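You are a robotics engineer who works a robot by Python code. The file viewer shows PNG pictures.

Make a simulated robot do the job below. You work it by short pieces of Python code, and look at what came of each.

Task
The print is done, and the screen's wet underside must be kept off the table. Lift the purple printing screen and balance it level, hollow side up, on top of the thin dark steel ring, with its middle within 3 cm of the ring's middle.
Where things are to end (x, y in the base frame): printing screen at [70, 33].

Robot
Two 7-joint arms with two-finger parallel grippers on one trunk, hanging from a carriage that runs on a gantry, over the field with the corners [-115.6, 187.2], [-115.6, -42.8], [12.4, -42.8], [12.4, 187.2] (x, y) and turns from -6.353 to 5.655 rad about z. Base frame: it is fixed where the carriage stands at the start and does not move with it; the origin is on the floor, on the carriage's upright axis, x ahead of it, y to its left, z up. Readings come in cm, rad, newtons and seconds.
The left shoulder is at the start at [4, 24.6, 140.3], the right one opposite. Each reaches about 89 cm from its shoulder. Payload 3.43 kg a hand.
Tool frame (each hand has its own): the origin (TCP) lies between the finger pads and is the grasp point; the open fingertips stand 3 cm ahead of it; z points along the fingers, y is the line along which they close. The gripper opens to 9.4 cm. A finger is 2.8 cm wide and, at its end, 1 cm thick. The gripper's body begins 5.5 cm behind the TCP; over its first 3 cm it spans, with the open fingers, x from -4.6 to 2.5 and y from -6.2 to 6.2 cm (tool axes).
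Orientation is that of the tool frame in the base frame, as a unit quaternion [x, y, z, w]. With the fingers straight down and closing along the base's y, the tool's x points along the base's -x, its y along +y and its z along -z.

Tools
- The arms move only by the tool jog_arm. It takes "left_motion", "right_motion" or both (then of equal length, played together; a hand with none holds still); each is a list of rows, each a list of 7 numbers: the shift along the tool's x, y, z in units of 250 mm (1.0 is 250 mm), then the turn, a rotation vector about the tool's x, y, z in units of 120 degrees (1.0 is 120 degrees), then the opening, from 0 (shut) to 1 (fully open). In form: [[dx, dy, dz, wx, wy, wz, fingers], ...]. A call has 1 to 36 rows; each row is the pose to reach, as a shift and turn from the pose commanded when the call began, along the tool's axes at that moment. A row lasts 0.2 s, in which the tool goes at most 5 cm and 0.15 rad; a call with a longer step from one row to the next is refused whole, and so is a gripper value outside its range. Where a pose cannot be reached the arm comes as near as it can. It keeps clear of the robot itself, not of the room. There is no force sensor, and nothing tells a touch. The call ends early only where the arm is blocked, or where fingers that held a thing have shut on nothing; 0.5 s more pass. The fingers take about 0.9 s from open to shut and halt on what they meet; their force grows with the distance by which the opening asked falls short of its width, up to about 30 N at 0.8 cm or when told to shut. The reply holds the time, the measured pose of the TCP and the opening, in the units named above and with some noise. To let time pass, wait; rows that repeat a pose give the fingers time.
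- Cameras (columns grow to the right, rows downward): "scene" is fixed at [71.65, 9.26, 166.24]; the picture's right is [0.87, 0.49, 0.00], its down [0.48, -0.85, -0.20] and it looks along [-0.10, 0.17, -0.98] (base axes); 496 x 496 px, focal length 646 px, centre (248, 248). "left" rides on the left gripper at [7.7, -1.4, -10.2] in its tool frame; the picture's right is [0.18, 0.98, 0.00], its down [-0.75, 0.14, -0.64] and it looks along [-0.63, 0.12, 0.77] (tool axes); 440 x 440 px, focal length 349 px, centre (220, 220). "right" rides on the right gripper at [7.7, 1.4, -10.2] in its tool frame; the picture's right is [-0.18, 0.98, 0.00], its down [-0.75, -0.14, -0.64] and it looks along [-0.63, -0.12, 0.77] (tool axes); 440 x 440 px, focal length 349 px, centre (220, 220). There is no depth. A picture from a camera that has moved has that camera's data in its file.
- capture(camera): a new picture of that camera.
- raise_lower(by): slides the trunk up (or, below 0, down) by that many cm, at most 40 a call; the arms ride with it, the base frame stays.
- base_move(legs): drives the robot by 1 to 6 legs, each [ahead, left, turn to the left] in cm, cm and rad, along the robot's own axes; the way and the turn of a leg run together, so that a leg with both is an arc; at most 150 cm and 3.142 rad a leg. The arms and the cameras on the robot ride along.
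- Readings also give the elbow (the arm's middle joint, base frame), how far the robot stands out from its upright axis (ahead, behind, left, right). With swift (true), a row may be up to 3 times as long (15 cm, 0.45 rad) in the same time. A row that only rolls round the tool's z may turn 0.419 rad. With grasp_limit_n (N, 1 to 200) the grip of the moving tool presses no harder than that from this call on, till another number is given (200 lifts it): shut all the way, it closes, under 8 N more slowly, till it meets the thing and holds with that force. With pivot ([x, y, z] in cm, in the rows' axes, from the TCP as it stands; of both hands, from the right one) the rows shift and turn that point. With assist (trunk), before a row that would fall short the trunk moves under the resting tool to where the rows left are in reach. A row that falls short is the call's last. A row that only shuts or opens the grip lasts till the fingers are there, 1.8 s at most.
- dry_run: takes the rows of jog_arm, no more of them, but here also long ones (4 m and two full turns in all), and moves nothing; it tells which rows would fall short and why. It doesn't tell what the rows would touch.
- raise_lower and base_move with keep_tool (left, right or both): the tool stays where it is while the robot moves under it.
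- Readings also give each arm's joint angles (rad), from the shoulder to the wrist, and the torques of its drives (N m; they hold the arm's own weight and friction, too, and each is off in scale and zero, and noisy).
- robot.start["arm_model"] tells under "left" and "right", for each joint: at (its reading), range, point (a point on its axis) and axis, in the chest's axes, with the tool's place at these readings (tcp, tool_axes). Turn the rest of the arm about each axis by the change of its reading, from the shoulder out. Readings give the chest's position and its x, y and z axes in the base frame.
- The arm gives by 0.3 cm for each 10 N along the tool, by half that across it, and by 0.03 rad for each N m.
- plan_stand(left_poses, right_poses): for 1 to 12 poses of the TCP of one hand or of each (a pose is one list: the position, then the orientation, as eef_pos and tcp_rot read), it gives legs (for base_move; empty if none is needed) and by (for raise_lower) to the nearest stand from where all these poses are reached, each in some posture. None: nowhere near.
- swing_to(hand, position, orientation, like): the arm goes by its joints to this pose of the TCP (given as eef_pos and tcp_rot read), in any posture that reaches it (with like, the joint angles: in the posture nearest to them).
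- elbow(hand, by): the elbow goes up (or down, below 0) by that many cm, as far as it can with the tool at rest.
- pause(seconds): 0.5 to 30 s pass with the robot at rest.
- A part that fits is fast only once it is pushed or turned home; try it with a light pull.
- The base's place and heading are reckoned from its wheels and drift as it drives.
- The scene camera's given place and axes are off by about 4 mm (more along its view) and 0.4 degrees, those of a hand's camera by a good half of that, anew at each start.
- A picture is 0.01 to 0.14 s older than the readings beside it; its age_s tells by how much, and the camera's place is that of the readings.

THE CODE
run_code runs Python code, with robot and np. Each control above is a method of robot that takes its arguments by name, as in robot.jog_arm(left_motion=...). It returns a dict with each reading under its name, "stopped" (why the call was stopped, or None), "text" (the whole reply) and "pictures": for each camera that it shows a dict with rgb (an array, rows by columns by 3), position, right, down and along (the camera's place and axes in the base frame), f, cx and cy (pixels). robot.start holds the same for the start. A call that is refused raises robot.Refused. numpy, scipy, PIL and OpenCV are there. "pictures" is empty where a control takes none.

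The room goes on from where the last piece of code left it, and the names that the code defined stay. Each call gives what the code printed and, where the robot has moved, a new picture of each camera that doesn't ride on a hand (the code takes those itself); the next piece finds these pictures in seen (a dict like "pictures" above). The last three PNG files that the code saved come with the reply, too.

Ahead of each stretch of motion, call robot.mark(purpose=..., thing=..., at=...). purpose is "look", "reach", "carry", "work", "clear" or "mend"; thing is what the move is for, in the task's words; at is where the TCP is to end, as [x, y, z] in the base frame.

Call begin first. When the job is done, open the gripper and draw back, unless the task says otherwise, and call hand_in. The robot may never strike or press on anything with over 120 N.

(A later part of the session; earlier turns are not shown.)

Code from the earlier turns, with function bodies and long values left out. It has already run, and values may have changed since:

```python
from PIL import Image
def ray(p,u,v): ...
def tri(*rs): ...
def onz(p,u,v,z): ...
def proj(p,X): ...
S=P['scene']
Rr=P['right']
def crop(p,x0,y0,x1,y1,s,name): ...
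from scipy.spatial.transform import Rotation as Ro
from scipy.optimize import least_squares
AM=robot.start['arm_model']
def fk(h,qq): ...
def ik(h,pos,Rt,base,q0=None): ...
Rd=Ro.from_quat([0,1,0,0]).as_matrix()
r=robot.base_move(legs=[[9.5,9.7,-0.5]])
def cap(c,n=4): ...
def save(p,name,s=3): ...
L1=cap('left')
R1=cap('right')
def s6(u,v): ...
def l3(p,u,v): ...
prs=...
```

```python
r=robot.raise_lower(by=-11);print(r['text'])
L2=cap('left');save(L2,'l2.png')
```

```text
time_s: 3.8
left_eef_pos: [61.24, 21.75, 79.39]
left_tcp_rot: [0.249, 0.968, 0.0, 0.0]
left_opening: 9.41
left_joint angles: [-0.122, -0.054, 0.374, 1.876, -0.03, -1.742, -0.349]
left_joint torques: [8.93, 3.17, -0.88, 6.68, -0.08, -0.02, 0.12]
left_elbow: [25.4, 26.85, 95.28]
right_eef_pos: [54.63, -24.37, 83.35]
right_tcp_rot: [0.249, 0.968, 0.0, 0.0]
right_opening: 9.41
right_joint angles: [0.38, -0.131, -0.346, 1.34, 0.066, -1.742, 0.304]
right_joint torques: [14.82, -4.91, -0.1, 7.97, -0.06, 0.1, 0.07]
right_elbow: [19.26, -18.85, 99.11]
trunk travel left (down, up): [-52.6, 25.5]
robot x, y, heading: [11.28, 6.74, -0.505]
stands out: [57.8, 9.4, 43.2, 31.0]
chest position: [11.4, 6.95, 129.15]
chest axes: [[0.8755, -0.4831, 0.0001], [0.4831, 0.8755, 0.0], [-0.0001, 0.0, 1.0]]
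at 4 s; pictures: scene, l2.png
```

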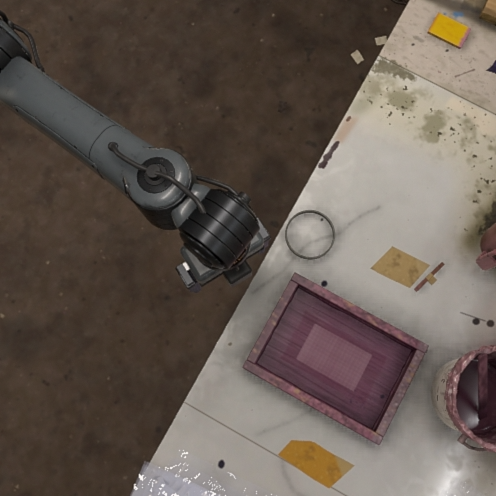

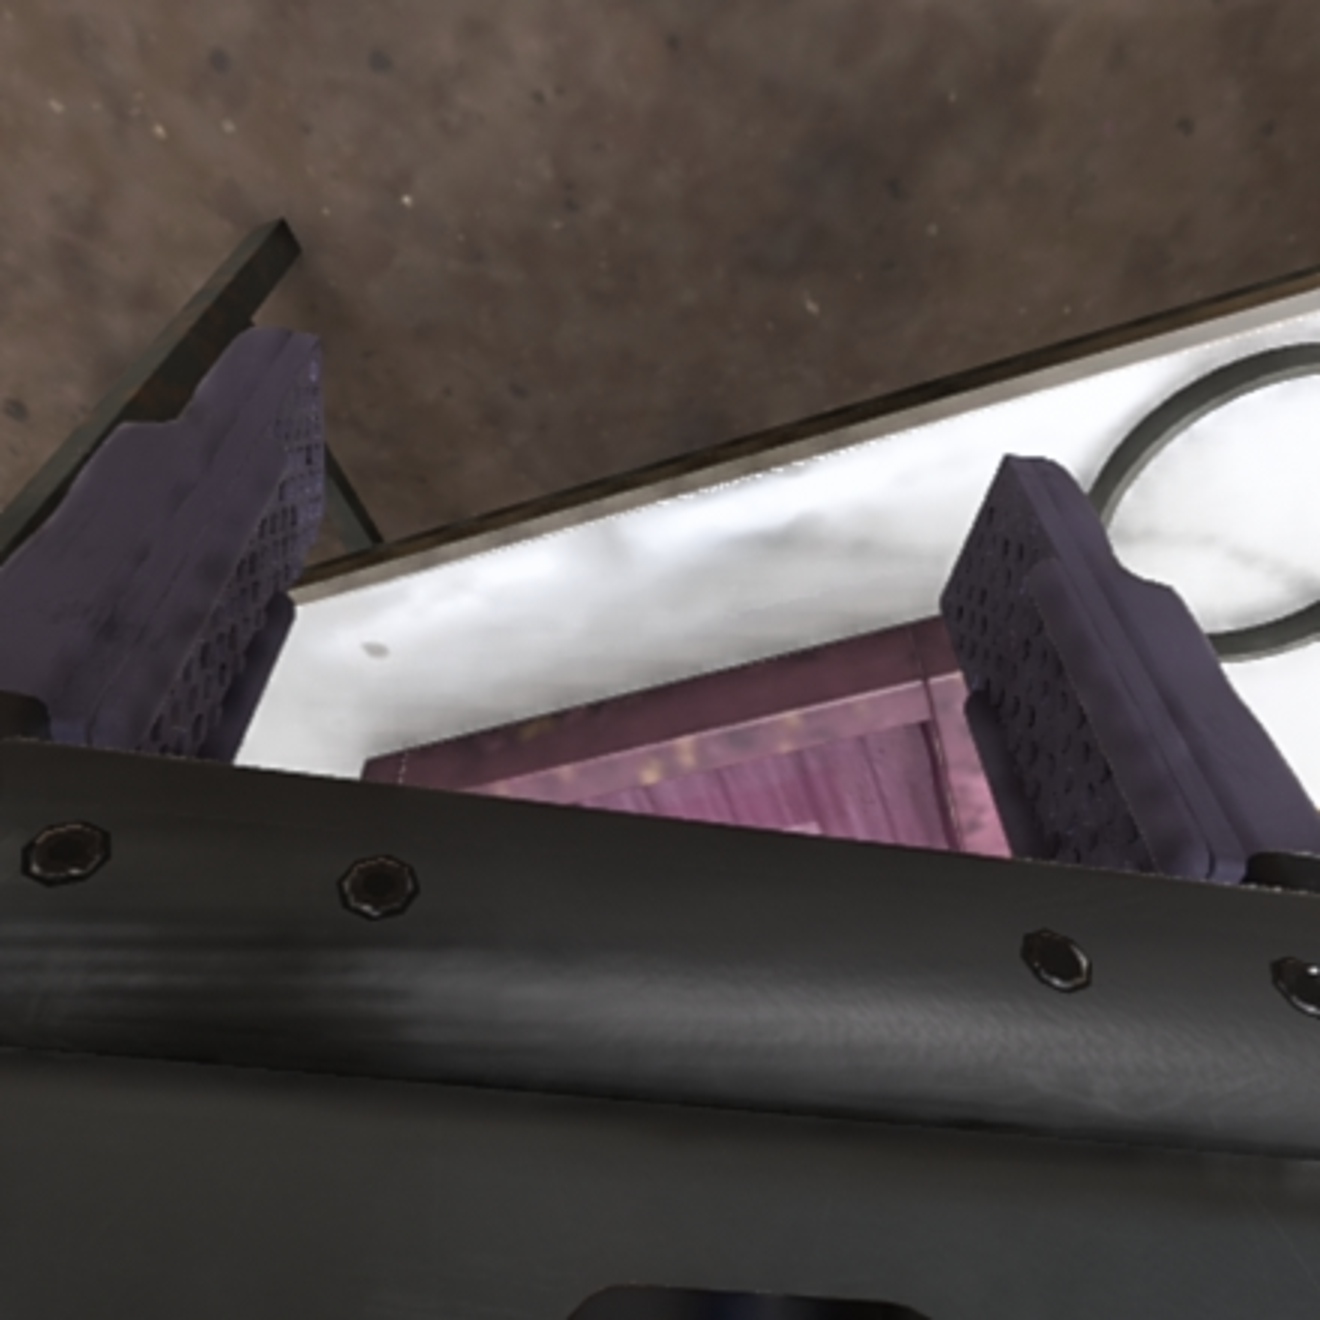

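```python
def meas(n=8):
    rs=[robot.capture(camera='left') for i in range(n)]
    return np.mean([x['left_eef_pos'] for x in rs],0),Ro.from_quat([x['left_tcp_rot'] for x in rs]).mean()
try:
    cp,cR=meas()
except Exception as e:
    print('no readings in capture',e);cp=np.array(r['left_eef_pos']);cR=Ro.from_quat(r['left_tcp_rot'])
print(cp,cR.as_quat())
def rows_of(poses):
    out=[]
    for p,R,g in poses:
        out.append([*(cR.inv().apply(np.array(p)-cp)/25),*((cR.inv()*R).as_rotvec()/np.radians(120)),float(g)])
    return [[float(x) for x in row] for row in out]
def go(poses,**kw):
    global cp,cR
    r=robot.jog_arm(left_motion=rows_of(poses),**kw)
    cp=np.array(poses[-1][0],float);cR=poses[-1][1]
    print('stopped',r['stopped']);print({k:r[k] for k in r if k.startswith('left_') or k=='time_s'})
    return r
def ease(t): return 0.5-0.5*np.cos(np.pi*t)
def line(p1,R1,g0,g1,n):
    w=(R1*cR.inv()).as_rotvec()
    return [(cp+(np.array(p1)-cp)*ease(t),Ro.from_rotvec(w*ease(t))*cR,g0+(g1-g0)*min(1,t*1.2)) for t in np.arange(1,n+1)/n]
RD=Ro.from_quat([0,1,0,0])
ps=line([81.15,25.75,76.6],RD,1,0.42,8)
print(robot.dry_run(left_motion=rows_of(ps+[([81.15,25.75,73.2],RD,0.42)]))['text'])
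r=go(ps)
L3=cap('left');save(L3,'l3.png')
```

```text
no readings in capture 'left_eef_pos'
[61.24 21.75 79.39] [0.25 0.97 0.   0.  ]
every row is in reach
stopped None
{'time_s': 5.9, 'left_eef_pos': [80.92, 25.77, 76.41], 'left_tcp_rot': [0.003, 1.0, 0.0, 0.0], 'left_opening': 3.97, 'left_joint angles': [0.436, 0.206, 0.429, 1.033, 0.134, -1.511, -0.108], 'left_joint torques': [18.43, 8.21, -0.75, 7.09, -0.16, -0.16, 0.04], 'left_elbow': [45.16, 25.91, 100.82]}
at 6 s; pictures: scene, l3.png
```

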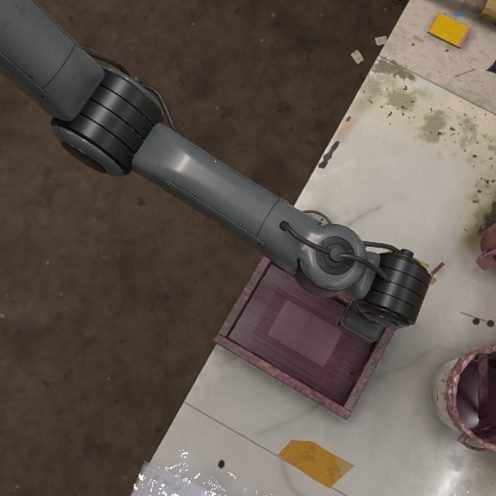

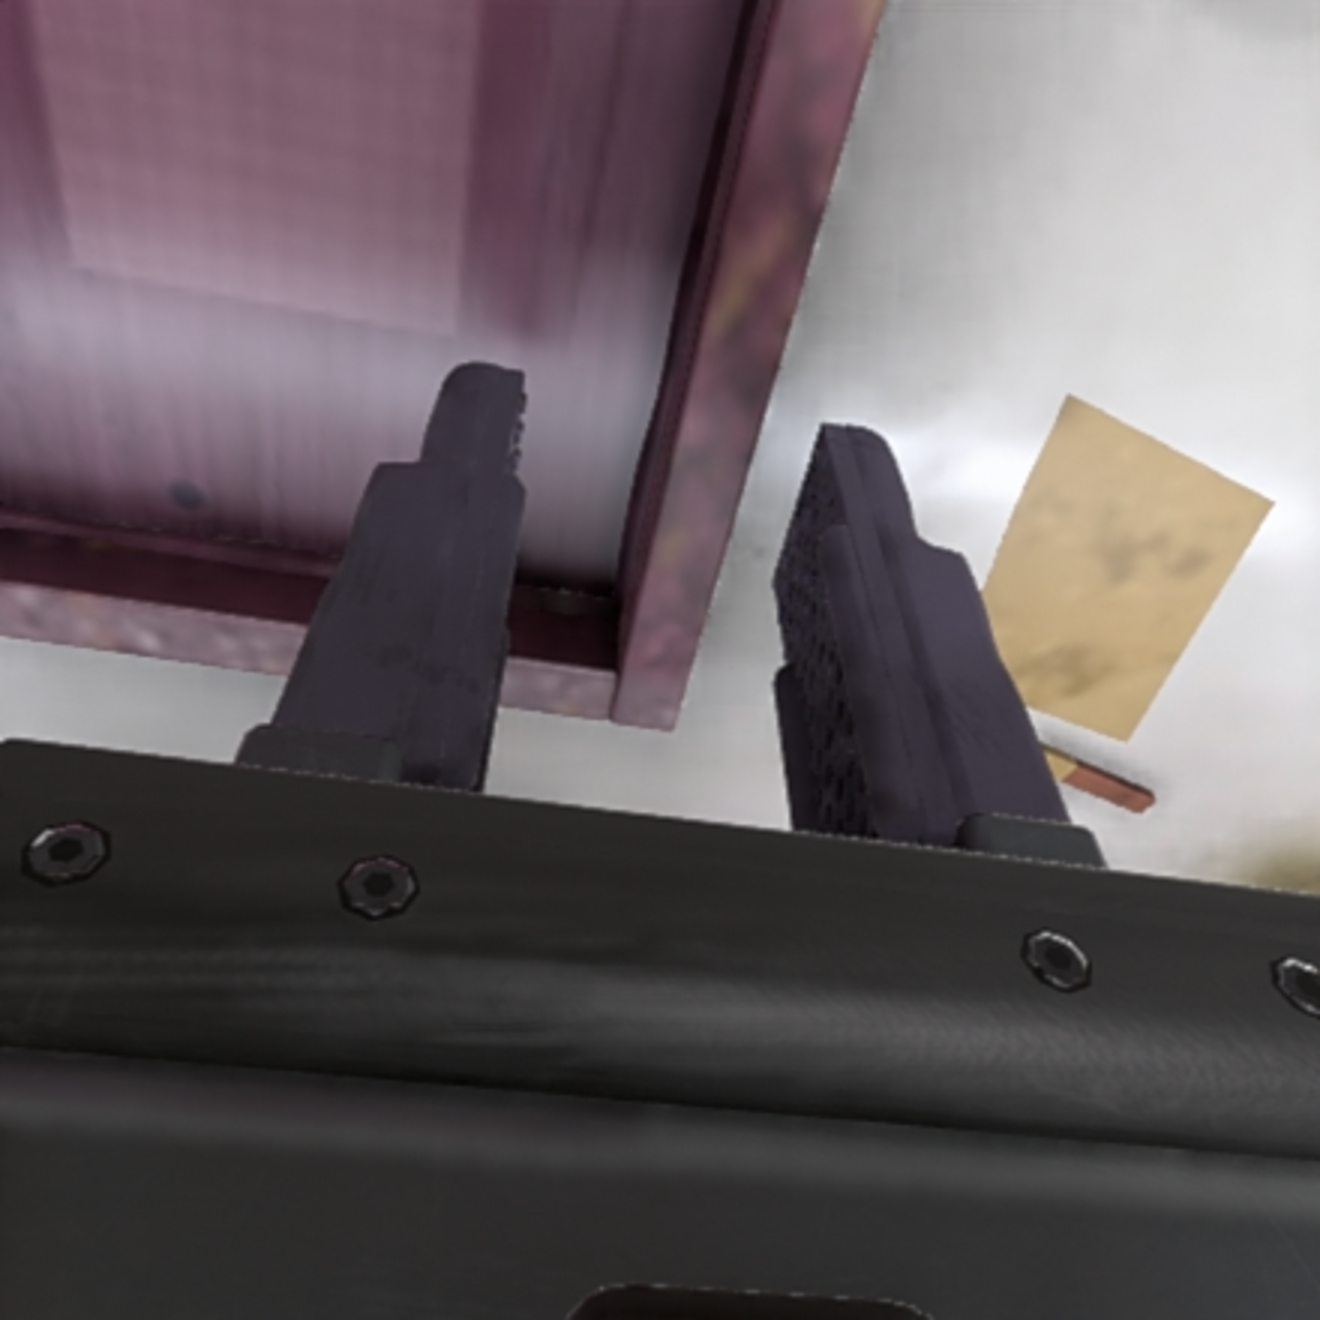

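```python
S2=cap('scene',8);L3b=cap('left')
print(np.abs(L3b['rgb'].astype(float)-L3['rgb']).mean(), np.abs(S2['rgb'].astype(float)-seen['scene']['rgb']).mean())
print({k:v for k,v in L3b.items() if k!='rgb'})
crop(S2,200,230,410,430,6,'scr.png');save(S2,'s2.png');save(L3b,'l3.png')
```

```text
3.461322314049587 0.7041032561567812
{'position': array([73.34, 24.5 , 86.69]), 'right': array([-0.18,  0.98,  0.  ]), 'down': array([0.75, 0.14, 0.64]), 'along': array([ 0.63,  0.12, -0.77]), 'f': 348.7, 'cx': 220.0, 'cy': 220.0, 'age_s': 0.029}
at 6 s; pictures: scr.png, s2.png, l3.png
```

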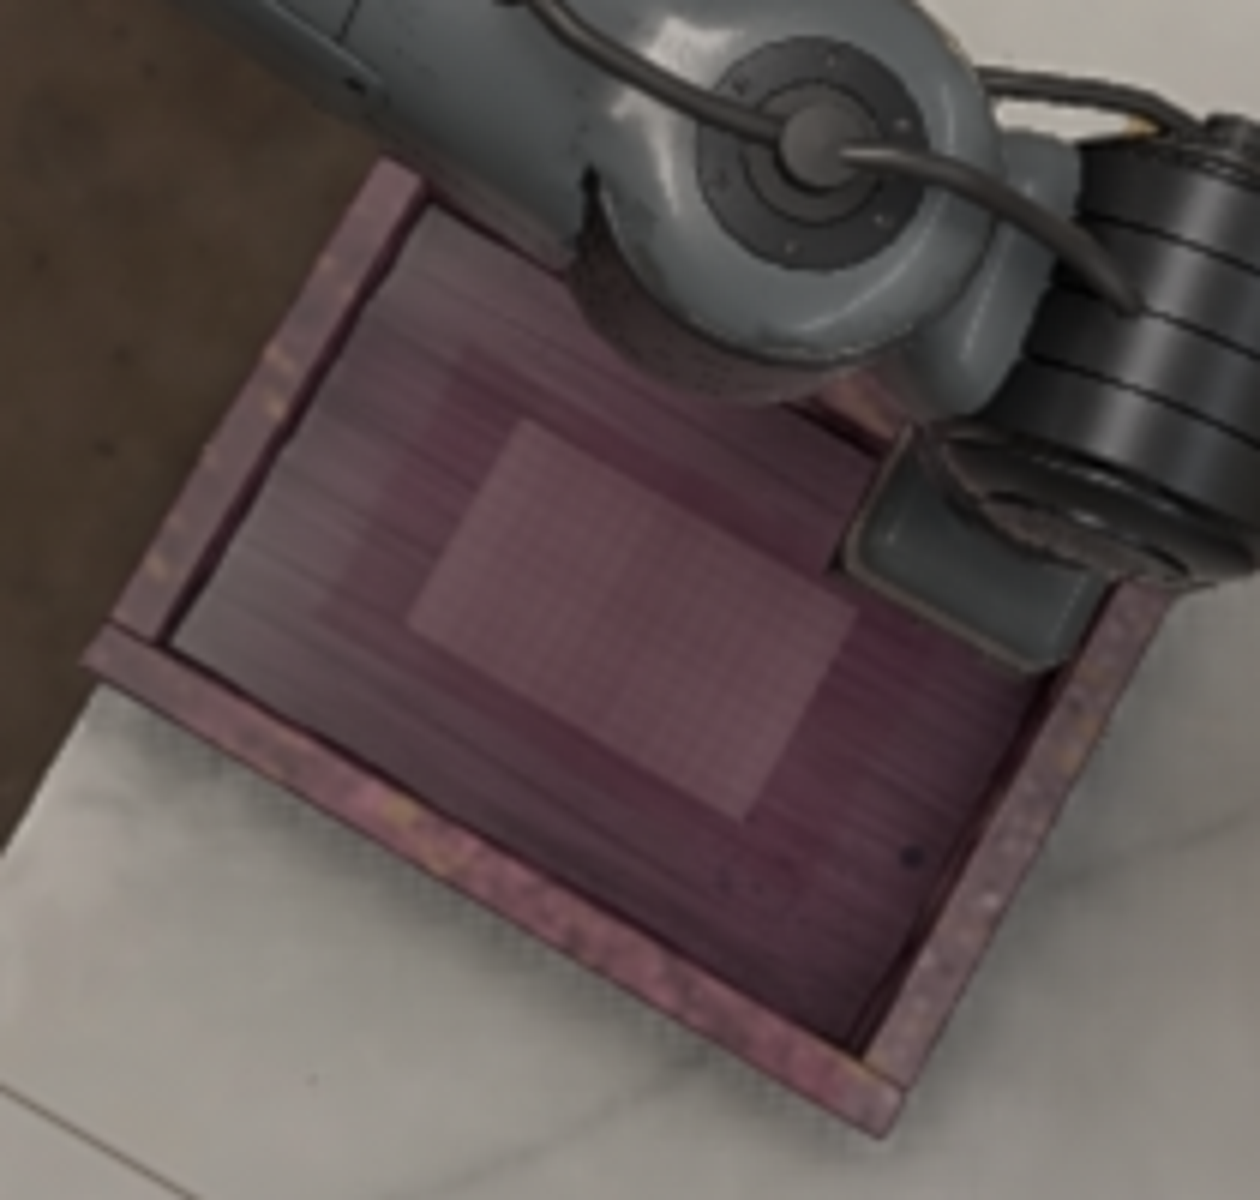

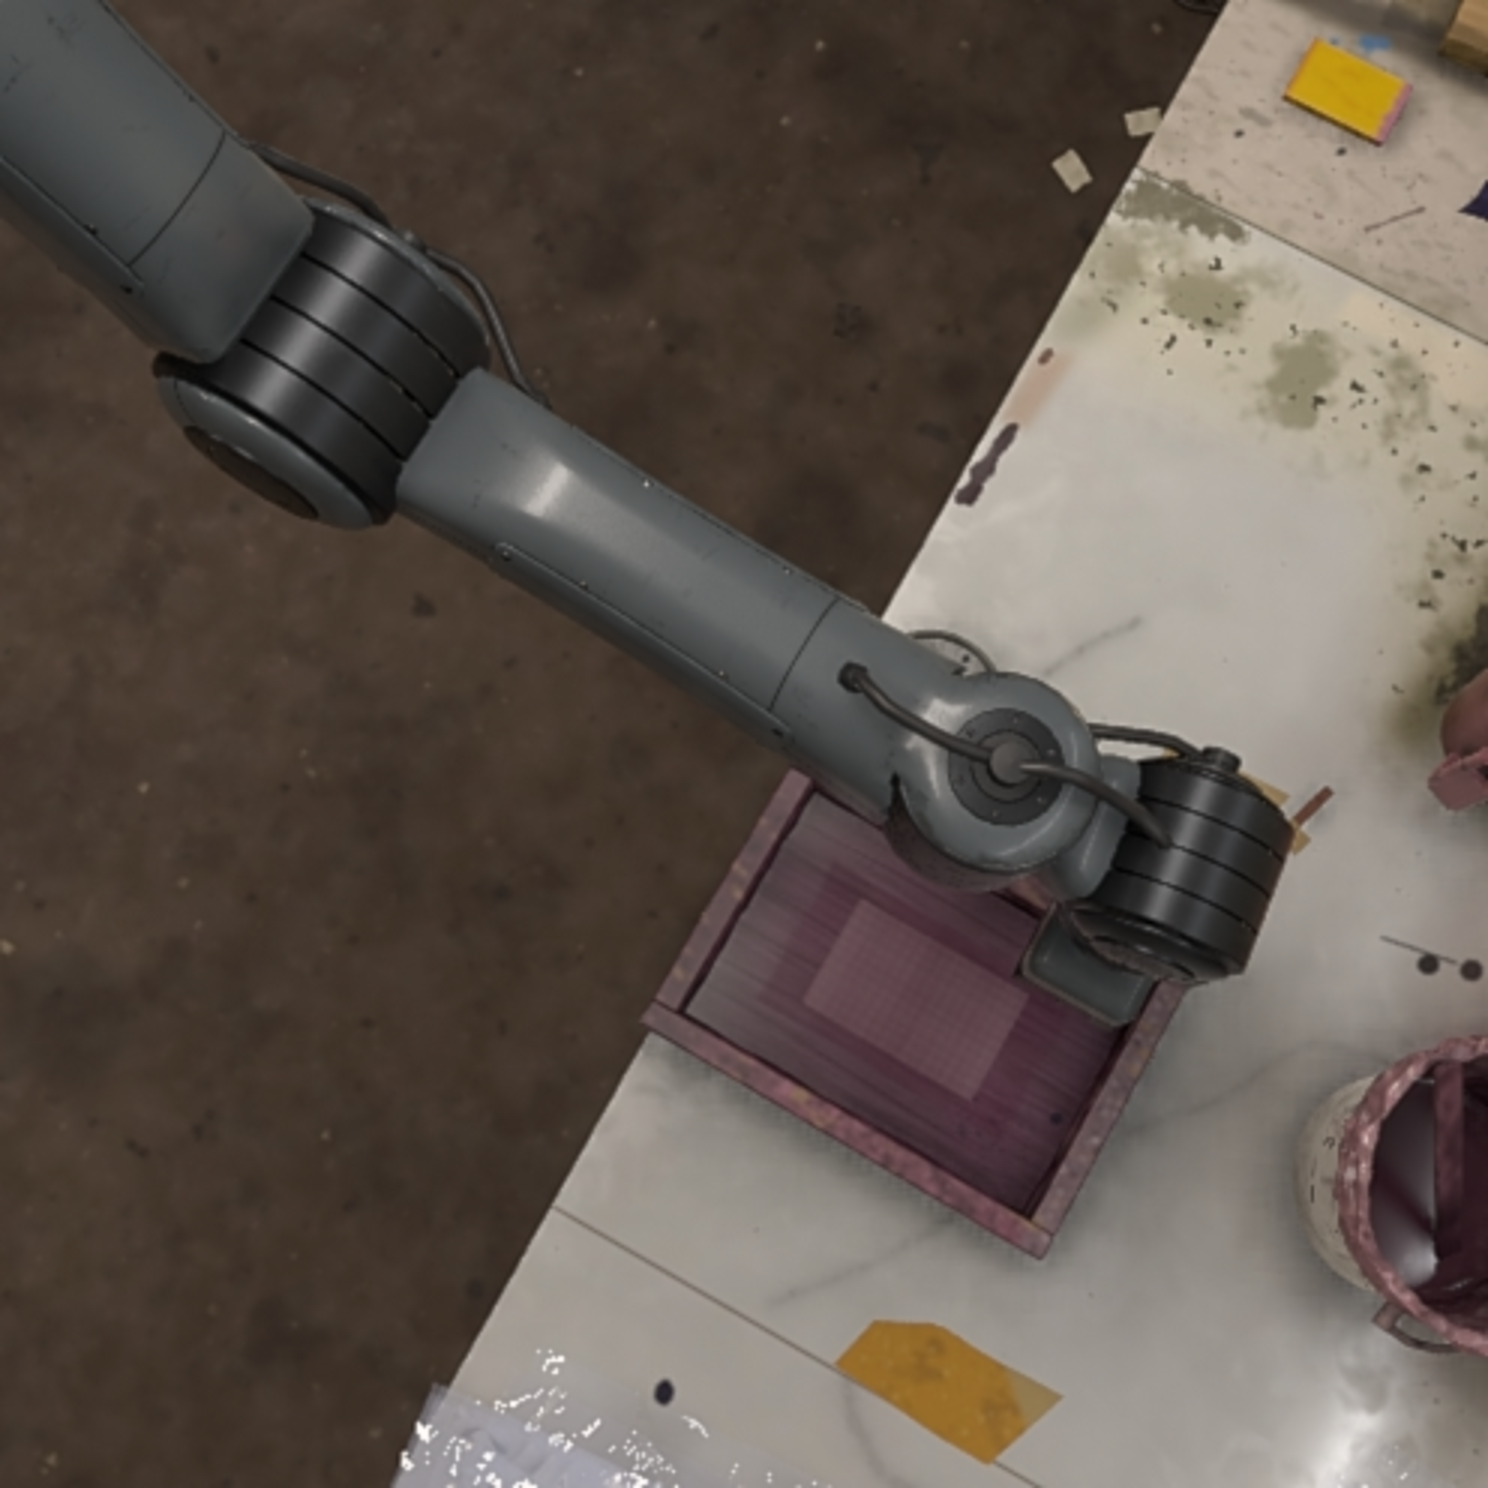

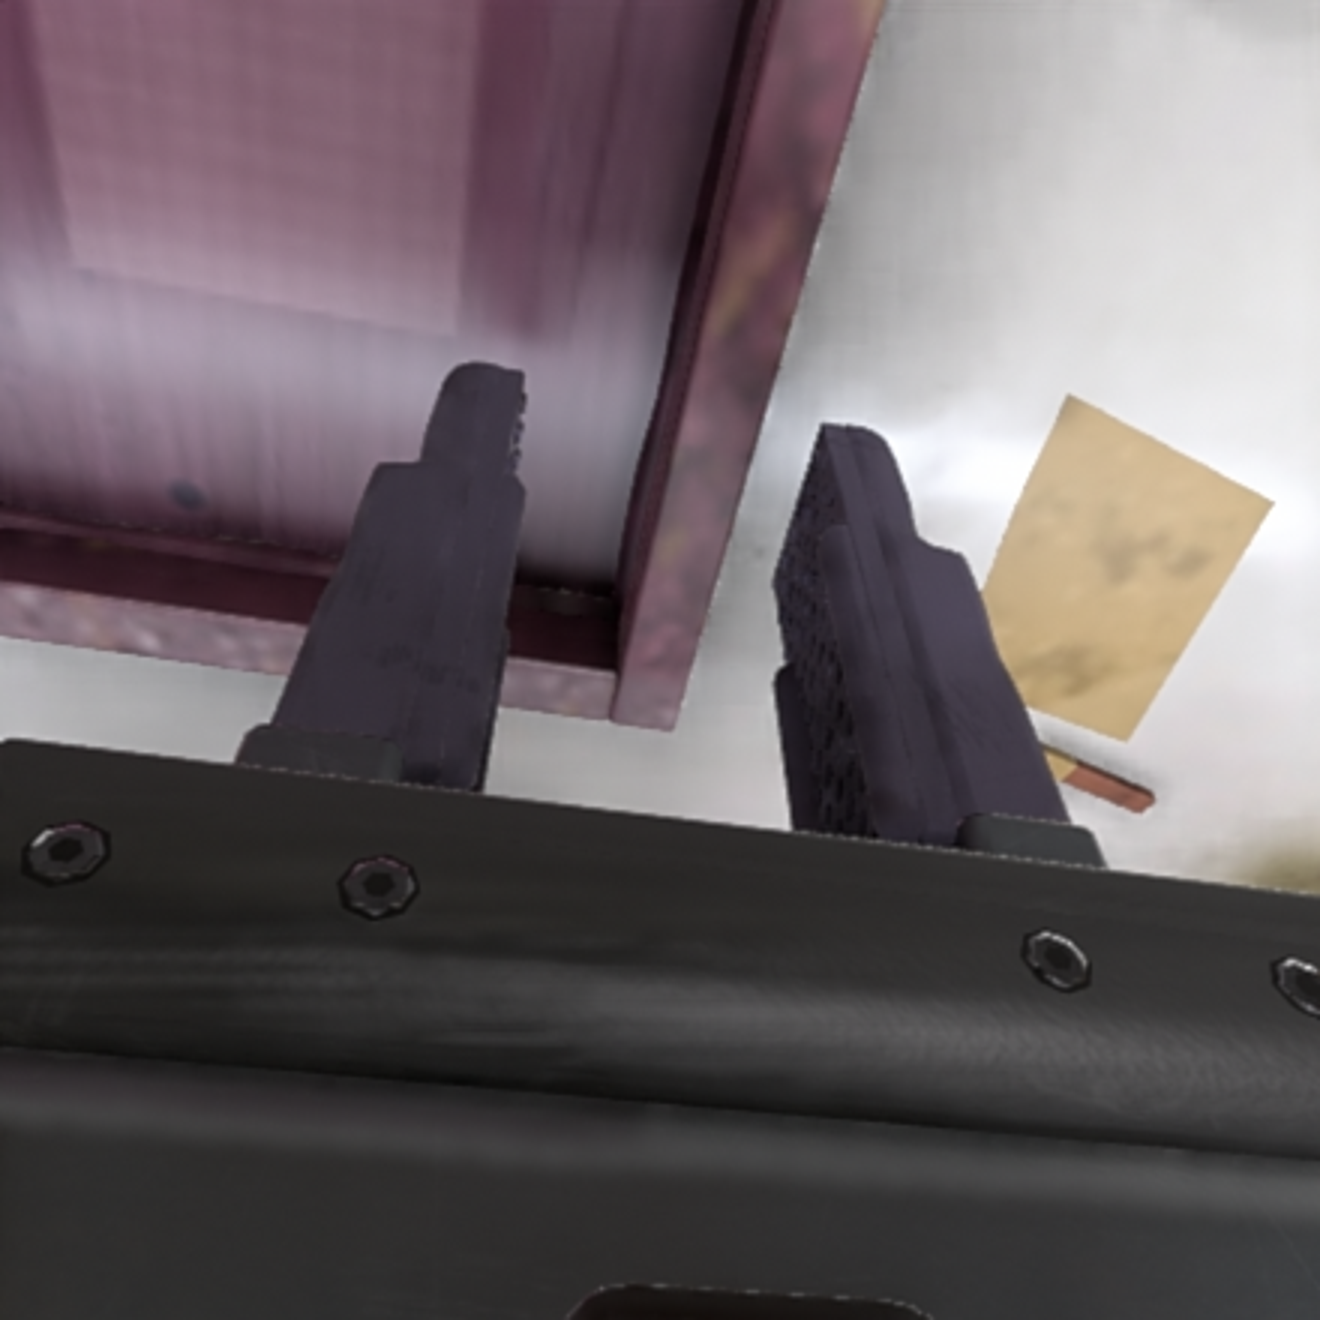

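```python
def s6b(u,v): return (200+u/6,230+v/6)
W=np.array([onz(S2,*s6b(u,v),70) for u,v in [(522,416),(858,607),(744,824),(406,621)]]);print('win',W,W.mean(0))
for k,(u,v) in {'oNR':(81,662),'oFR':(884,1141),'iNR':(158,641),'iFR':(863,1061),'iNL':(422,181)}.items(): print(k,onz(S2,*s6b(u,v),72.1))
for k,(u,v) in {'oFL':(675,731),'iFL':(617,673),'o0':(886,0),'i0':(777,0),'far_o':(0,635),'far_i':(0,580)}.items(): print(k,onz(L3b,u/3,v/3,72.1))
for k,a,b in [('w1',s6b(858,607),(458,336)),('w2',s6b(744,824),(72,265)),('mdot',s6b(912,857),(187,494)),
  ('p0',(1112/3,804/3),(1068,394)),('p1',(1177/3,739/3),(1275,503)),('p2',(1289/3,795/3),(1127,742))]:
    print(k,*tri(ray(S2,*a),l3(L3b,*b)))
# fingertips in the hand camera
tcp=np.array(r['left_eef_pos'])
for (u,v),sg in [((524,372),-1),((822,425),1),((774,585),1)]:
    o,d=l3(L3b,u,v);print('tip',o+d*(tcp[1]+sg*1.985-o[1])/d[1], onz(L3b,u/3,v/3,tcp[2]-3))
# ring fit in L1
top_out=[(1038,460),(1000,615),(880,790),(700,928),(490,988),(330,957),(985,295)]
top_in=[(700,182),(560,205),(400,295),(260,425),(185,575),(175,680),(820,197)]
bot_out=[(690,120),(520,150),(360,240),(225,370),(140,530)]
bot_in=[(965,450),(925,600),(820,750),(660,870),(470,920)]
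def fr(x):
    res=[]
    for Ls,z,rr in((top_out,70+x[4],x[2]),(top_in,70+x[4],x[3]),(bot_out,70,x[2]),(bot_in,70,x[3])):
        for u,v in Ls: res.append(np.linalg.norm(onz(L1,310+u/10,50+v/10,z)[:2]-x[:2])-rr)
    return res
s=least_squares(fr,[69.3,32.8,3.8,3.5,.6]);print('ring',s.x,np.std(s.fun))
```

```text
win [[70.97 22.41 70.  ]
 [80.48 22.31 70.  ]
 [80.5  16.27 70.  ]
 [70.91 16.55 70.  ]] [75.72 19.39 70.  ]
oNR [64.57 11.7  72.1 ]
oFR [86.61 11.25 72.1 ]
iNR [65.94 13.04 72.1 ]
iFR [85.34 12.63 72.1 ]
iNL [66.04 26.04 72.1 ]
oFL [87.1  27.32 72.1 ]
iFL [85.84 25.99 72.1 ]
o0 [74.81 27.52 72.1 ]
i0 [75.05 26.24 72.1 ]
far_o [86.93 15.03 72.1 ]
far_i [85.66 15.29 72.1 ]
w1 [80.55 22.4  70.4 ] [0.18, 0.18]
w2 [80.63 16.35 70.01] [0.15, 0.15]
mdot [84.55 17.7  70.12] [0.18, 0.18]
p0 [79.71 32.58 70.65] [0.05, 0.05]
p1 [81.07 37.19 70.5 ] [0.05, 0.05]
p2 [87.26 37.42 70.4 ] [0.02, 0.02]
tip [79.84 23.79 73.03] [79.66 23.8  73.41]
tip [79.3  27.75 74.23] [79.69 27.97 73.41]
tip [81.85 27.75 74.32] [82.48 28.   73.41]
ring [69.37 33.07  3.74  3.53  0.88] 0.03394784439362071
at 6 s; pictures: none, as the robot has not moved
```

```python
views={'S':(S,'s'),'R':(Rr,'r'),'L1':(L1,'l'),'L2':(L2,'l'),'L3':(L3b,'l')}
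A=lambda u,v:(230+u/6,255+v/6); B=s6b; T3=lambda u,v:(u/3,v/3); T2=lambda u,v:(u/2,v/2); C=lambda u,v:(130+u/6,120+v/6)
feats=[('T',{'S':T3(664,1392),'R':T2(558,427)}),('T',{'S':T3(690,1031),'R':T2(832,284),'L1':C(108,160),'L2':T3(375,650)}),
('T',{'S':T3(836,1364),'R':T2(639,489)}),('T',{'S':A(565,171),'L1':C(1096,310)}),('T',{'S':(270+622/12,195+296/12),'L1':(310+91.1,50+50.5)}),
('T',{'S':A(842,81),'L3':T3(1068,394)}),('T',{'S':T3(1177,739),'L3':T3(1275,503),'L1':T3(1249,582)}),('T',{'S':A(1200,62),'L3':T3(1127,742)}),
('H',{'S':A(390,102),'L1':C(1010,157)}),('H',{'S':A(76,674),'L1':C(66,426)}),('H',{'S':A(411,174),'L1':C(941,246),'L2':T3(932,719)}),('H',{'S':A(152,650),'L1':C(166,466)}),
('M',{'S':A(510,412),'L1':C(782,472),'L2':T3(815,820)}),('M',{'S':A(854,600),'L1':C(894,820)}),('M',{'S':A(743,819),'L1':C(623,883)}),('M',{'S':A(397,622),'L1':C(473,555)}),
('M',{'S':B(858,607),'L3':T3(458,336)}),('M',{'S':B(744,824),'L3':T3(72,265)}),('M',{'S':B(912,857),'L3':T3(187,494)})]
def corr(p,e):
    M=np.c_[p['right'],p['down'],p['along']];q_=dict(p);q_['position']=p['position']+M@e[:3]
    M2=M@Ro.from_rotvec(e[3:6]).as_matrix();q_['right'],q_['down'],q_['along']=M2.T;return q_
TC=dict(L3b);Rt=Ro.from_quat(r['left_tcp_rot']);TC['position']=np.array([7.7,-1.4,-10.2])
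for k in('right','down','along'):TC[k]=Rt.inv().apply(L3b[k])
tips=[((1.4,-1.985,3),T3(524,372)),((1.4,1.985,3),T3(822,425)),((-1.4,1.985,3),T3(774,585)),((1.4,-4.7,3),T3(320,335)),((1.4,4.7,3),T3(1006,455)),((-1.4,4.7,3),T3(940,603))]
x0=np.r_[np.zeros(18),70,70.2,72.1,np.zeros(12),np.concatenate([onz(S,*f[1]['S'],70)[:2] for f in feats])]
def cams(x):
    E={'s':x[0:6],'l':x[6:12],'r':x[12:18]};cs={k:corr(p,E[c]) for k,(p,c) in views.items()}
    for i,k in enumerate(['R','L1','L2','L3']): cs[k]['position']=cs[k]['position']+x[21+3*i:24+3*i]
    return cs
def F(x,wt):
    cs=cams(x);Z={'T':x[18],'M':x[19],'H':x[20]}
    res=[x[0:3]/[.4,.4,.7],x[3:6]/.007,x[6:9]/.23,x[9:12]/.004,x[12:15]/.23,x[15:18]/.004,x[21:33]/.08,[(x[19]-x[18]-.2)/.15]]
    for i,(t,ob) in enumerate(feats):
        X=np.r_[x[33+2*i:35+2*i],Z[t]]
        for k,uv in ob.items():res.append((proj(cs[k],X)-uv)/.5)
    for X,uv in tips: res.append(wt*(proj(corr(TC,x[6:12]),X)-uv)/3)
    return np.concatenate(res)
for wt in(0,1):
    s=least_squares(F,x0,args=(wt,));cov=np.linalg.inv(s.jac.T@s.jac)
    print(wt,s.x[18:21],np.sqrt(np.diag(cov))[18:21],'cost',s.cost,s.x[:3],np.degrees(s.x[3:6]),s.x[6:9],np.degrees(s.x[9:12]))
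XB=s.x;cs=cams(XB);Tz,Mz,Hz=XB[18:21]
for k,(u,v) in {'oFL':(675,731),'iFL':(617,673),'o0':(886,0),'i0':(777,0)}.items(): print(k,onz(cs['L3'],u/3,v/3,Hz))
for k,(u,v) in {'oNR':(81,662),'oFR':(884,1141),'iNR':(158,641),'iFR':(863,1061),'iNL':(422,181)}.items(): print(k,onz(cs['S'],*B(u,v),Hz))
print(np.mean([onz(cs['S'],*B(u,v),Mz) for u,v in [(522,416),(858,607),(744,824),(406,621)]],0))
def fr(x):
    res=[]
    for Ls,z,rr in((top_out,Tz+x[4],x[2]),(top_in,Tz+x[4],x[3]),(bot_out,Tz,x[2]),(bot_in,Tz,x[3])):
        for u,v in Ls: res.append(np.linalg.norm(onz(cs['L1'],310+u/10,50+v/10,z)[:2]-x[:2])-rr)
    return res
print('ring',least_squares(fr,[69.3,32.8,3.8,3.5,.6]).x)
```

```text
0 [69.79 69.83 71.9 ] [0.23 0.24 0.23] cost 6.423374516161857 [-0.   -0.01 -0.63] [ 0.04  0.14 -0.  ] [ 0.03 -0.1   0.01] [-0.12 -0.12  0.14]
1 [69.76 69.79 71.87] [0.17 0.18 0.18] cost 7.849038383453344 [ 0.01  0.01 -0.67] [-0.01  0.17 -0.01] [-0.03 -0.03  0.1 ] [-0.13 -0.09  0.14]
oFL [87.32 27.31 71.87]
iFL [86.04 25.96 71.87]
o0 [74.88 27.53 71.87]
i0 [75.11 26.24 71.87]
oNR [64.83 11.72 71.87]
oFR [87.09 11.26 71.87]
iNR [66.21 13.07 71.87]
iFR [85.8  12.65 71.87]
iNL [66.32 26.19 71.87]
[76.09 19.47 69.79]
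ring [69.63 32.99  3.76  3.55  0.88]
at 6 s; pictures: none, as the robot has not moved
```

```python
cp=np.array([81.0,25.8,76.46]);cR=Ro.from_euler('z',-0.004)*RD
RG=Ro.from_euler('z',np.radians(-1.15))*RD
G=np.array([76.2,26.85,73.3])
robot.mark(purpose='reach',thing='purple printing screen',at=G.tolist())
ps=[]
for a,b in zip([.2,.6,.9,1,1],[.02,.15,.5,.85,1]):
    p=cp+(G-cp)*[a,a,b];ps.append((p,Ro.from_rotvec((RG*cR.inv()).as_rotvec()*a)*cR,0.42))
r=go(ps)
L4=cap('left');save(L4,'l4.png')
```

```text
stopped None
{'time_s': 7.4, 'left_eef_pos': [76.33, 26.8, 73.42], 'left_tcp_rot': [0.007, 1.0, 0.0, 0.001], 'left_opening': 3.97, 'left_joint angles': [0.29, 0.143, 0.475, 1.176, 0.129, -1.494, -0.133], 'left_joint torques': [16.05, 7.76, -1.0, 7.14, -0.03, -0.15, 0.12], 'left_elbow': [40.36, 26.0, 98.26]}
at 7 s; pictures: scene, l4.png
```

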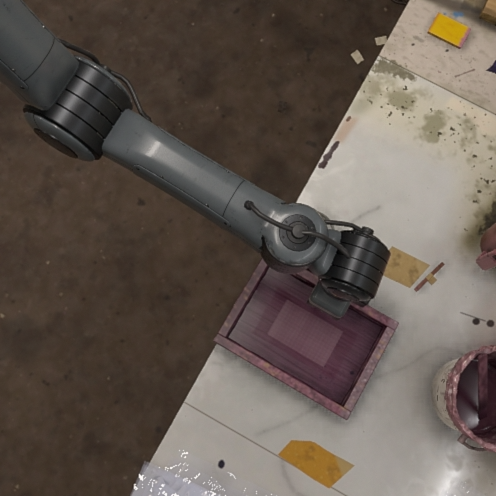

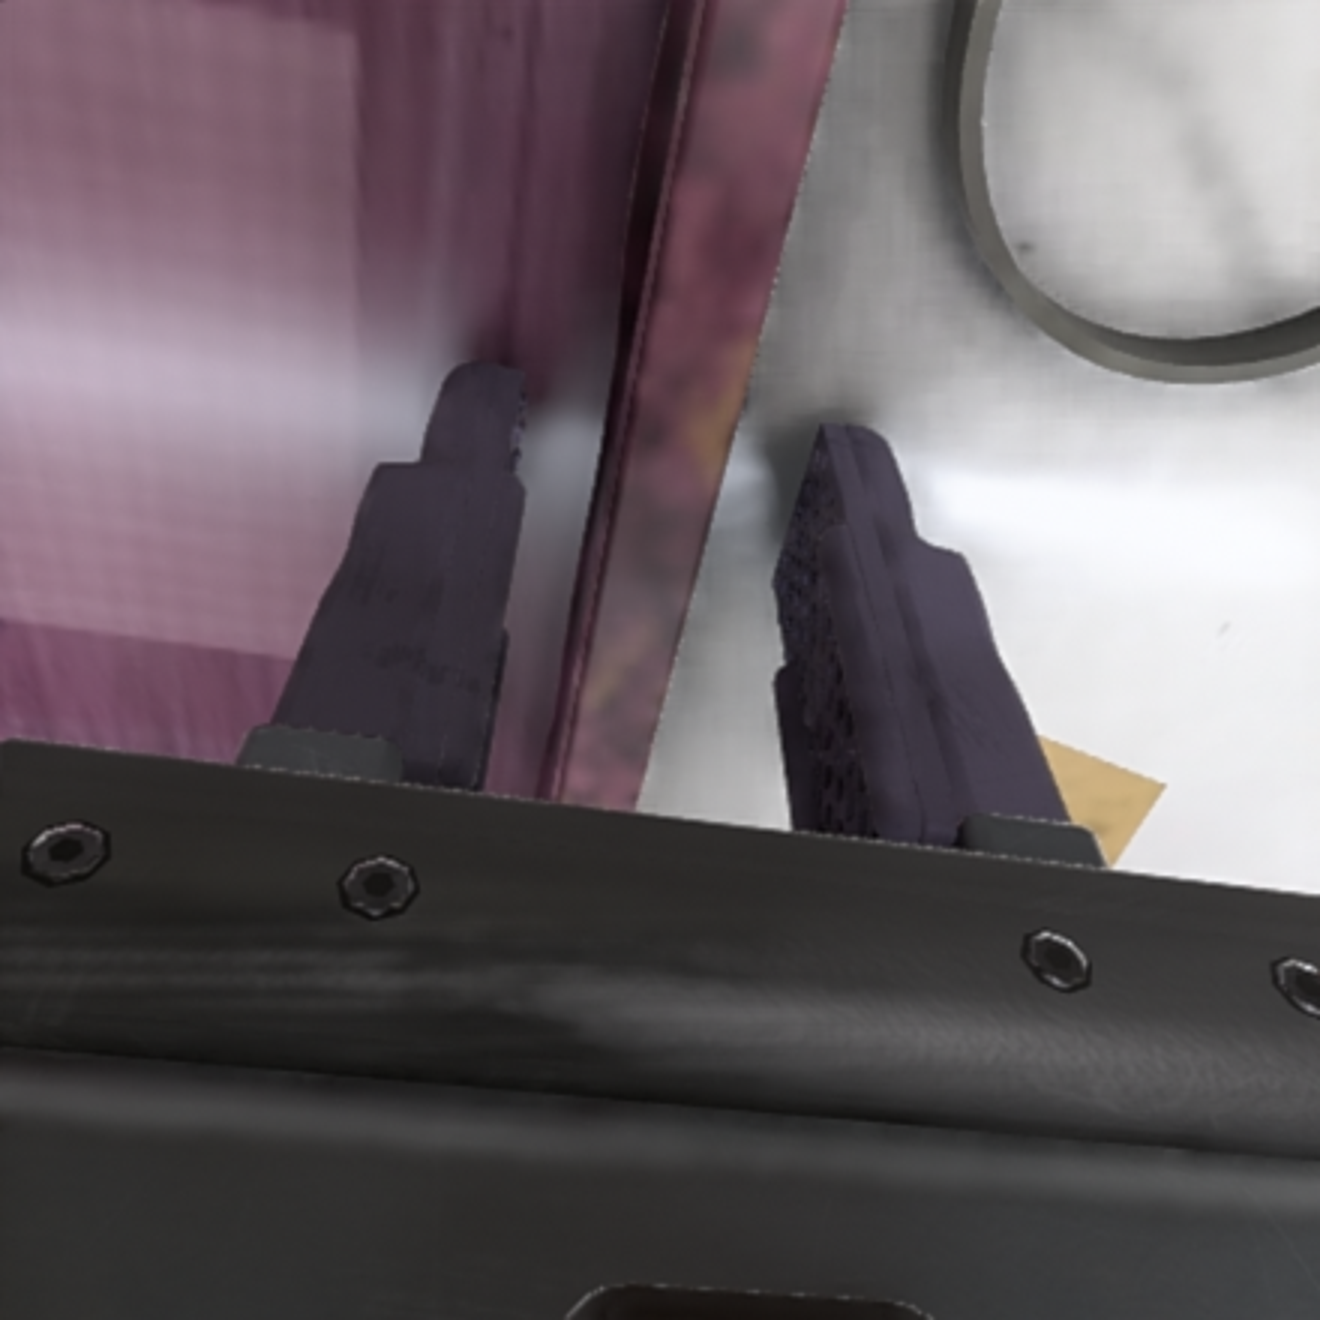

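```python
c4=corr(L4,XB[6:12]);print(L4['position'])
print('w0',*tri(ray(cs['S'],*B(522,416)),l3(c4,356,38)),'p2',*tri(ray(cs['S'],*T3(1177,739)),l3(c4,1167,785),l3(cs['L3'],1275,503)))
r=go([(G,RG,0)])
L5=cap('left');save(L5,'l5.png');rg=r
if 0.9<r['left_opening']<1.7:
    robot.mark(purpose='carry',thing='purple printing screen',at=[69.75,40.35,74.2])
    r=go(line(G+[0,0,5],RG,0,0,5))
    L6=cap('left');save(L6,'l6.png');S6=cap('scene',8);crop(S6,200,230,410,430,6,'scr.png')
```

```text
[68.52 25.61 83.63]
w0 [71.35 22.55 69.82] [0.05, 0.05] p2 [81.51 37.65 69.79] [0.02, 0.03, 0.01]
stopped None
{'time_s': 8.3, 'left_eef_pos': [76.35, 26.79, 73.43], 'left_tcp_rot': [0.007, 1.0, 0.0, 0.001], 'left_opening': 1.56, 'left_joint angles': [0.29, 0.143, 0.476, 1.176, 0.127, -1.496, -0.134], 'left_joint torques': [16.38, 7.1, -0.52, 6.56, -0.09, -0.06, 0.07], 'left_elbow': [40.36, 26.0, 98.26]}
stopped None
{'time_s': 9.6, 'left_eef_pos': [76.23, 26.74, 78.43], 'left_tcp_rot': [0.007, 1.0, 0.002, 0.001], 'left_opening': 1.52, 'left_joint angles': [0.267, 0.15, 0.456, 1.337, 0.14, -1.639, -0.126], 'left_joint torques': [16.53, 8.11, -0.58, 7.2, -0.02, -0.14, 0.1], 'left_elbow': [40.16, 26.69, 97.96]}
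at 10 s; pictures: scene, l5.png, l6.png, scr.png
```

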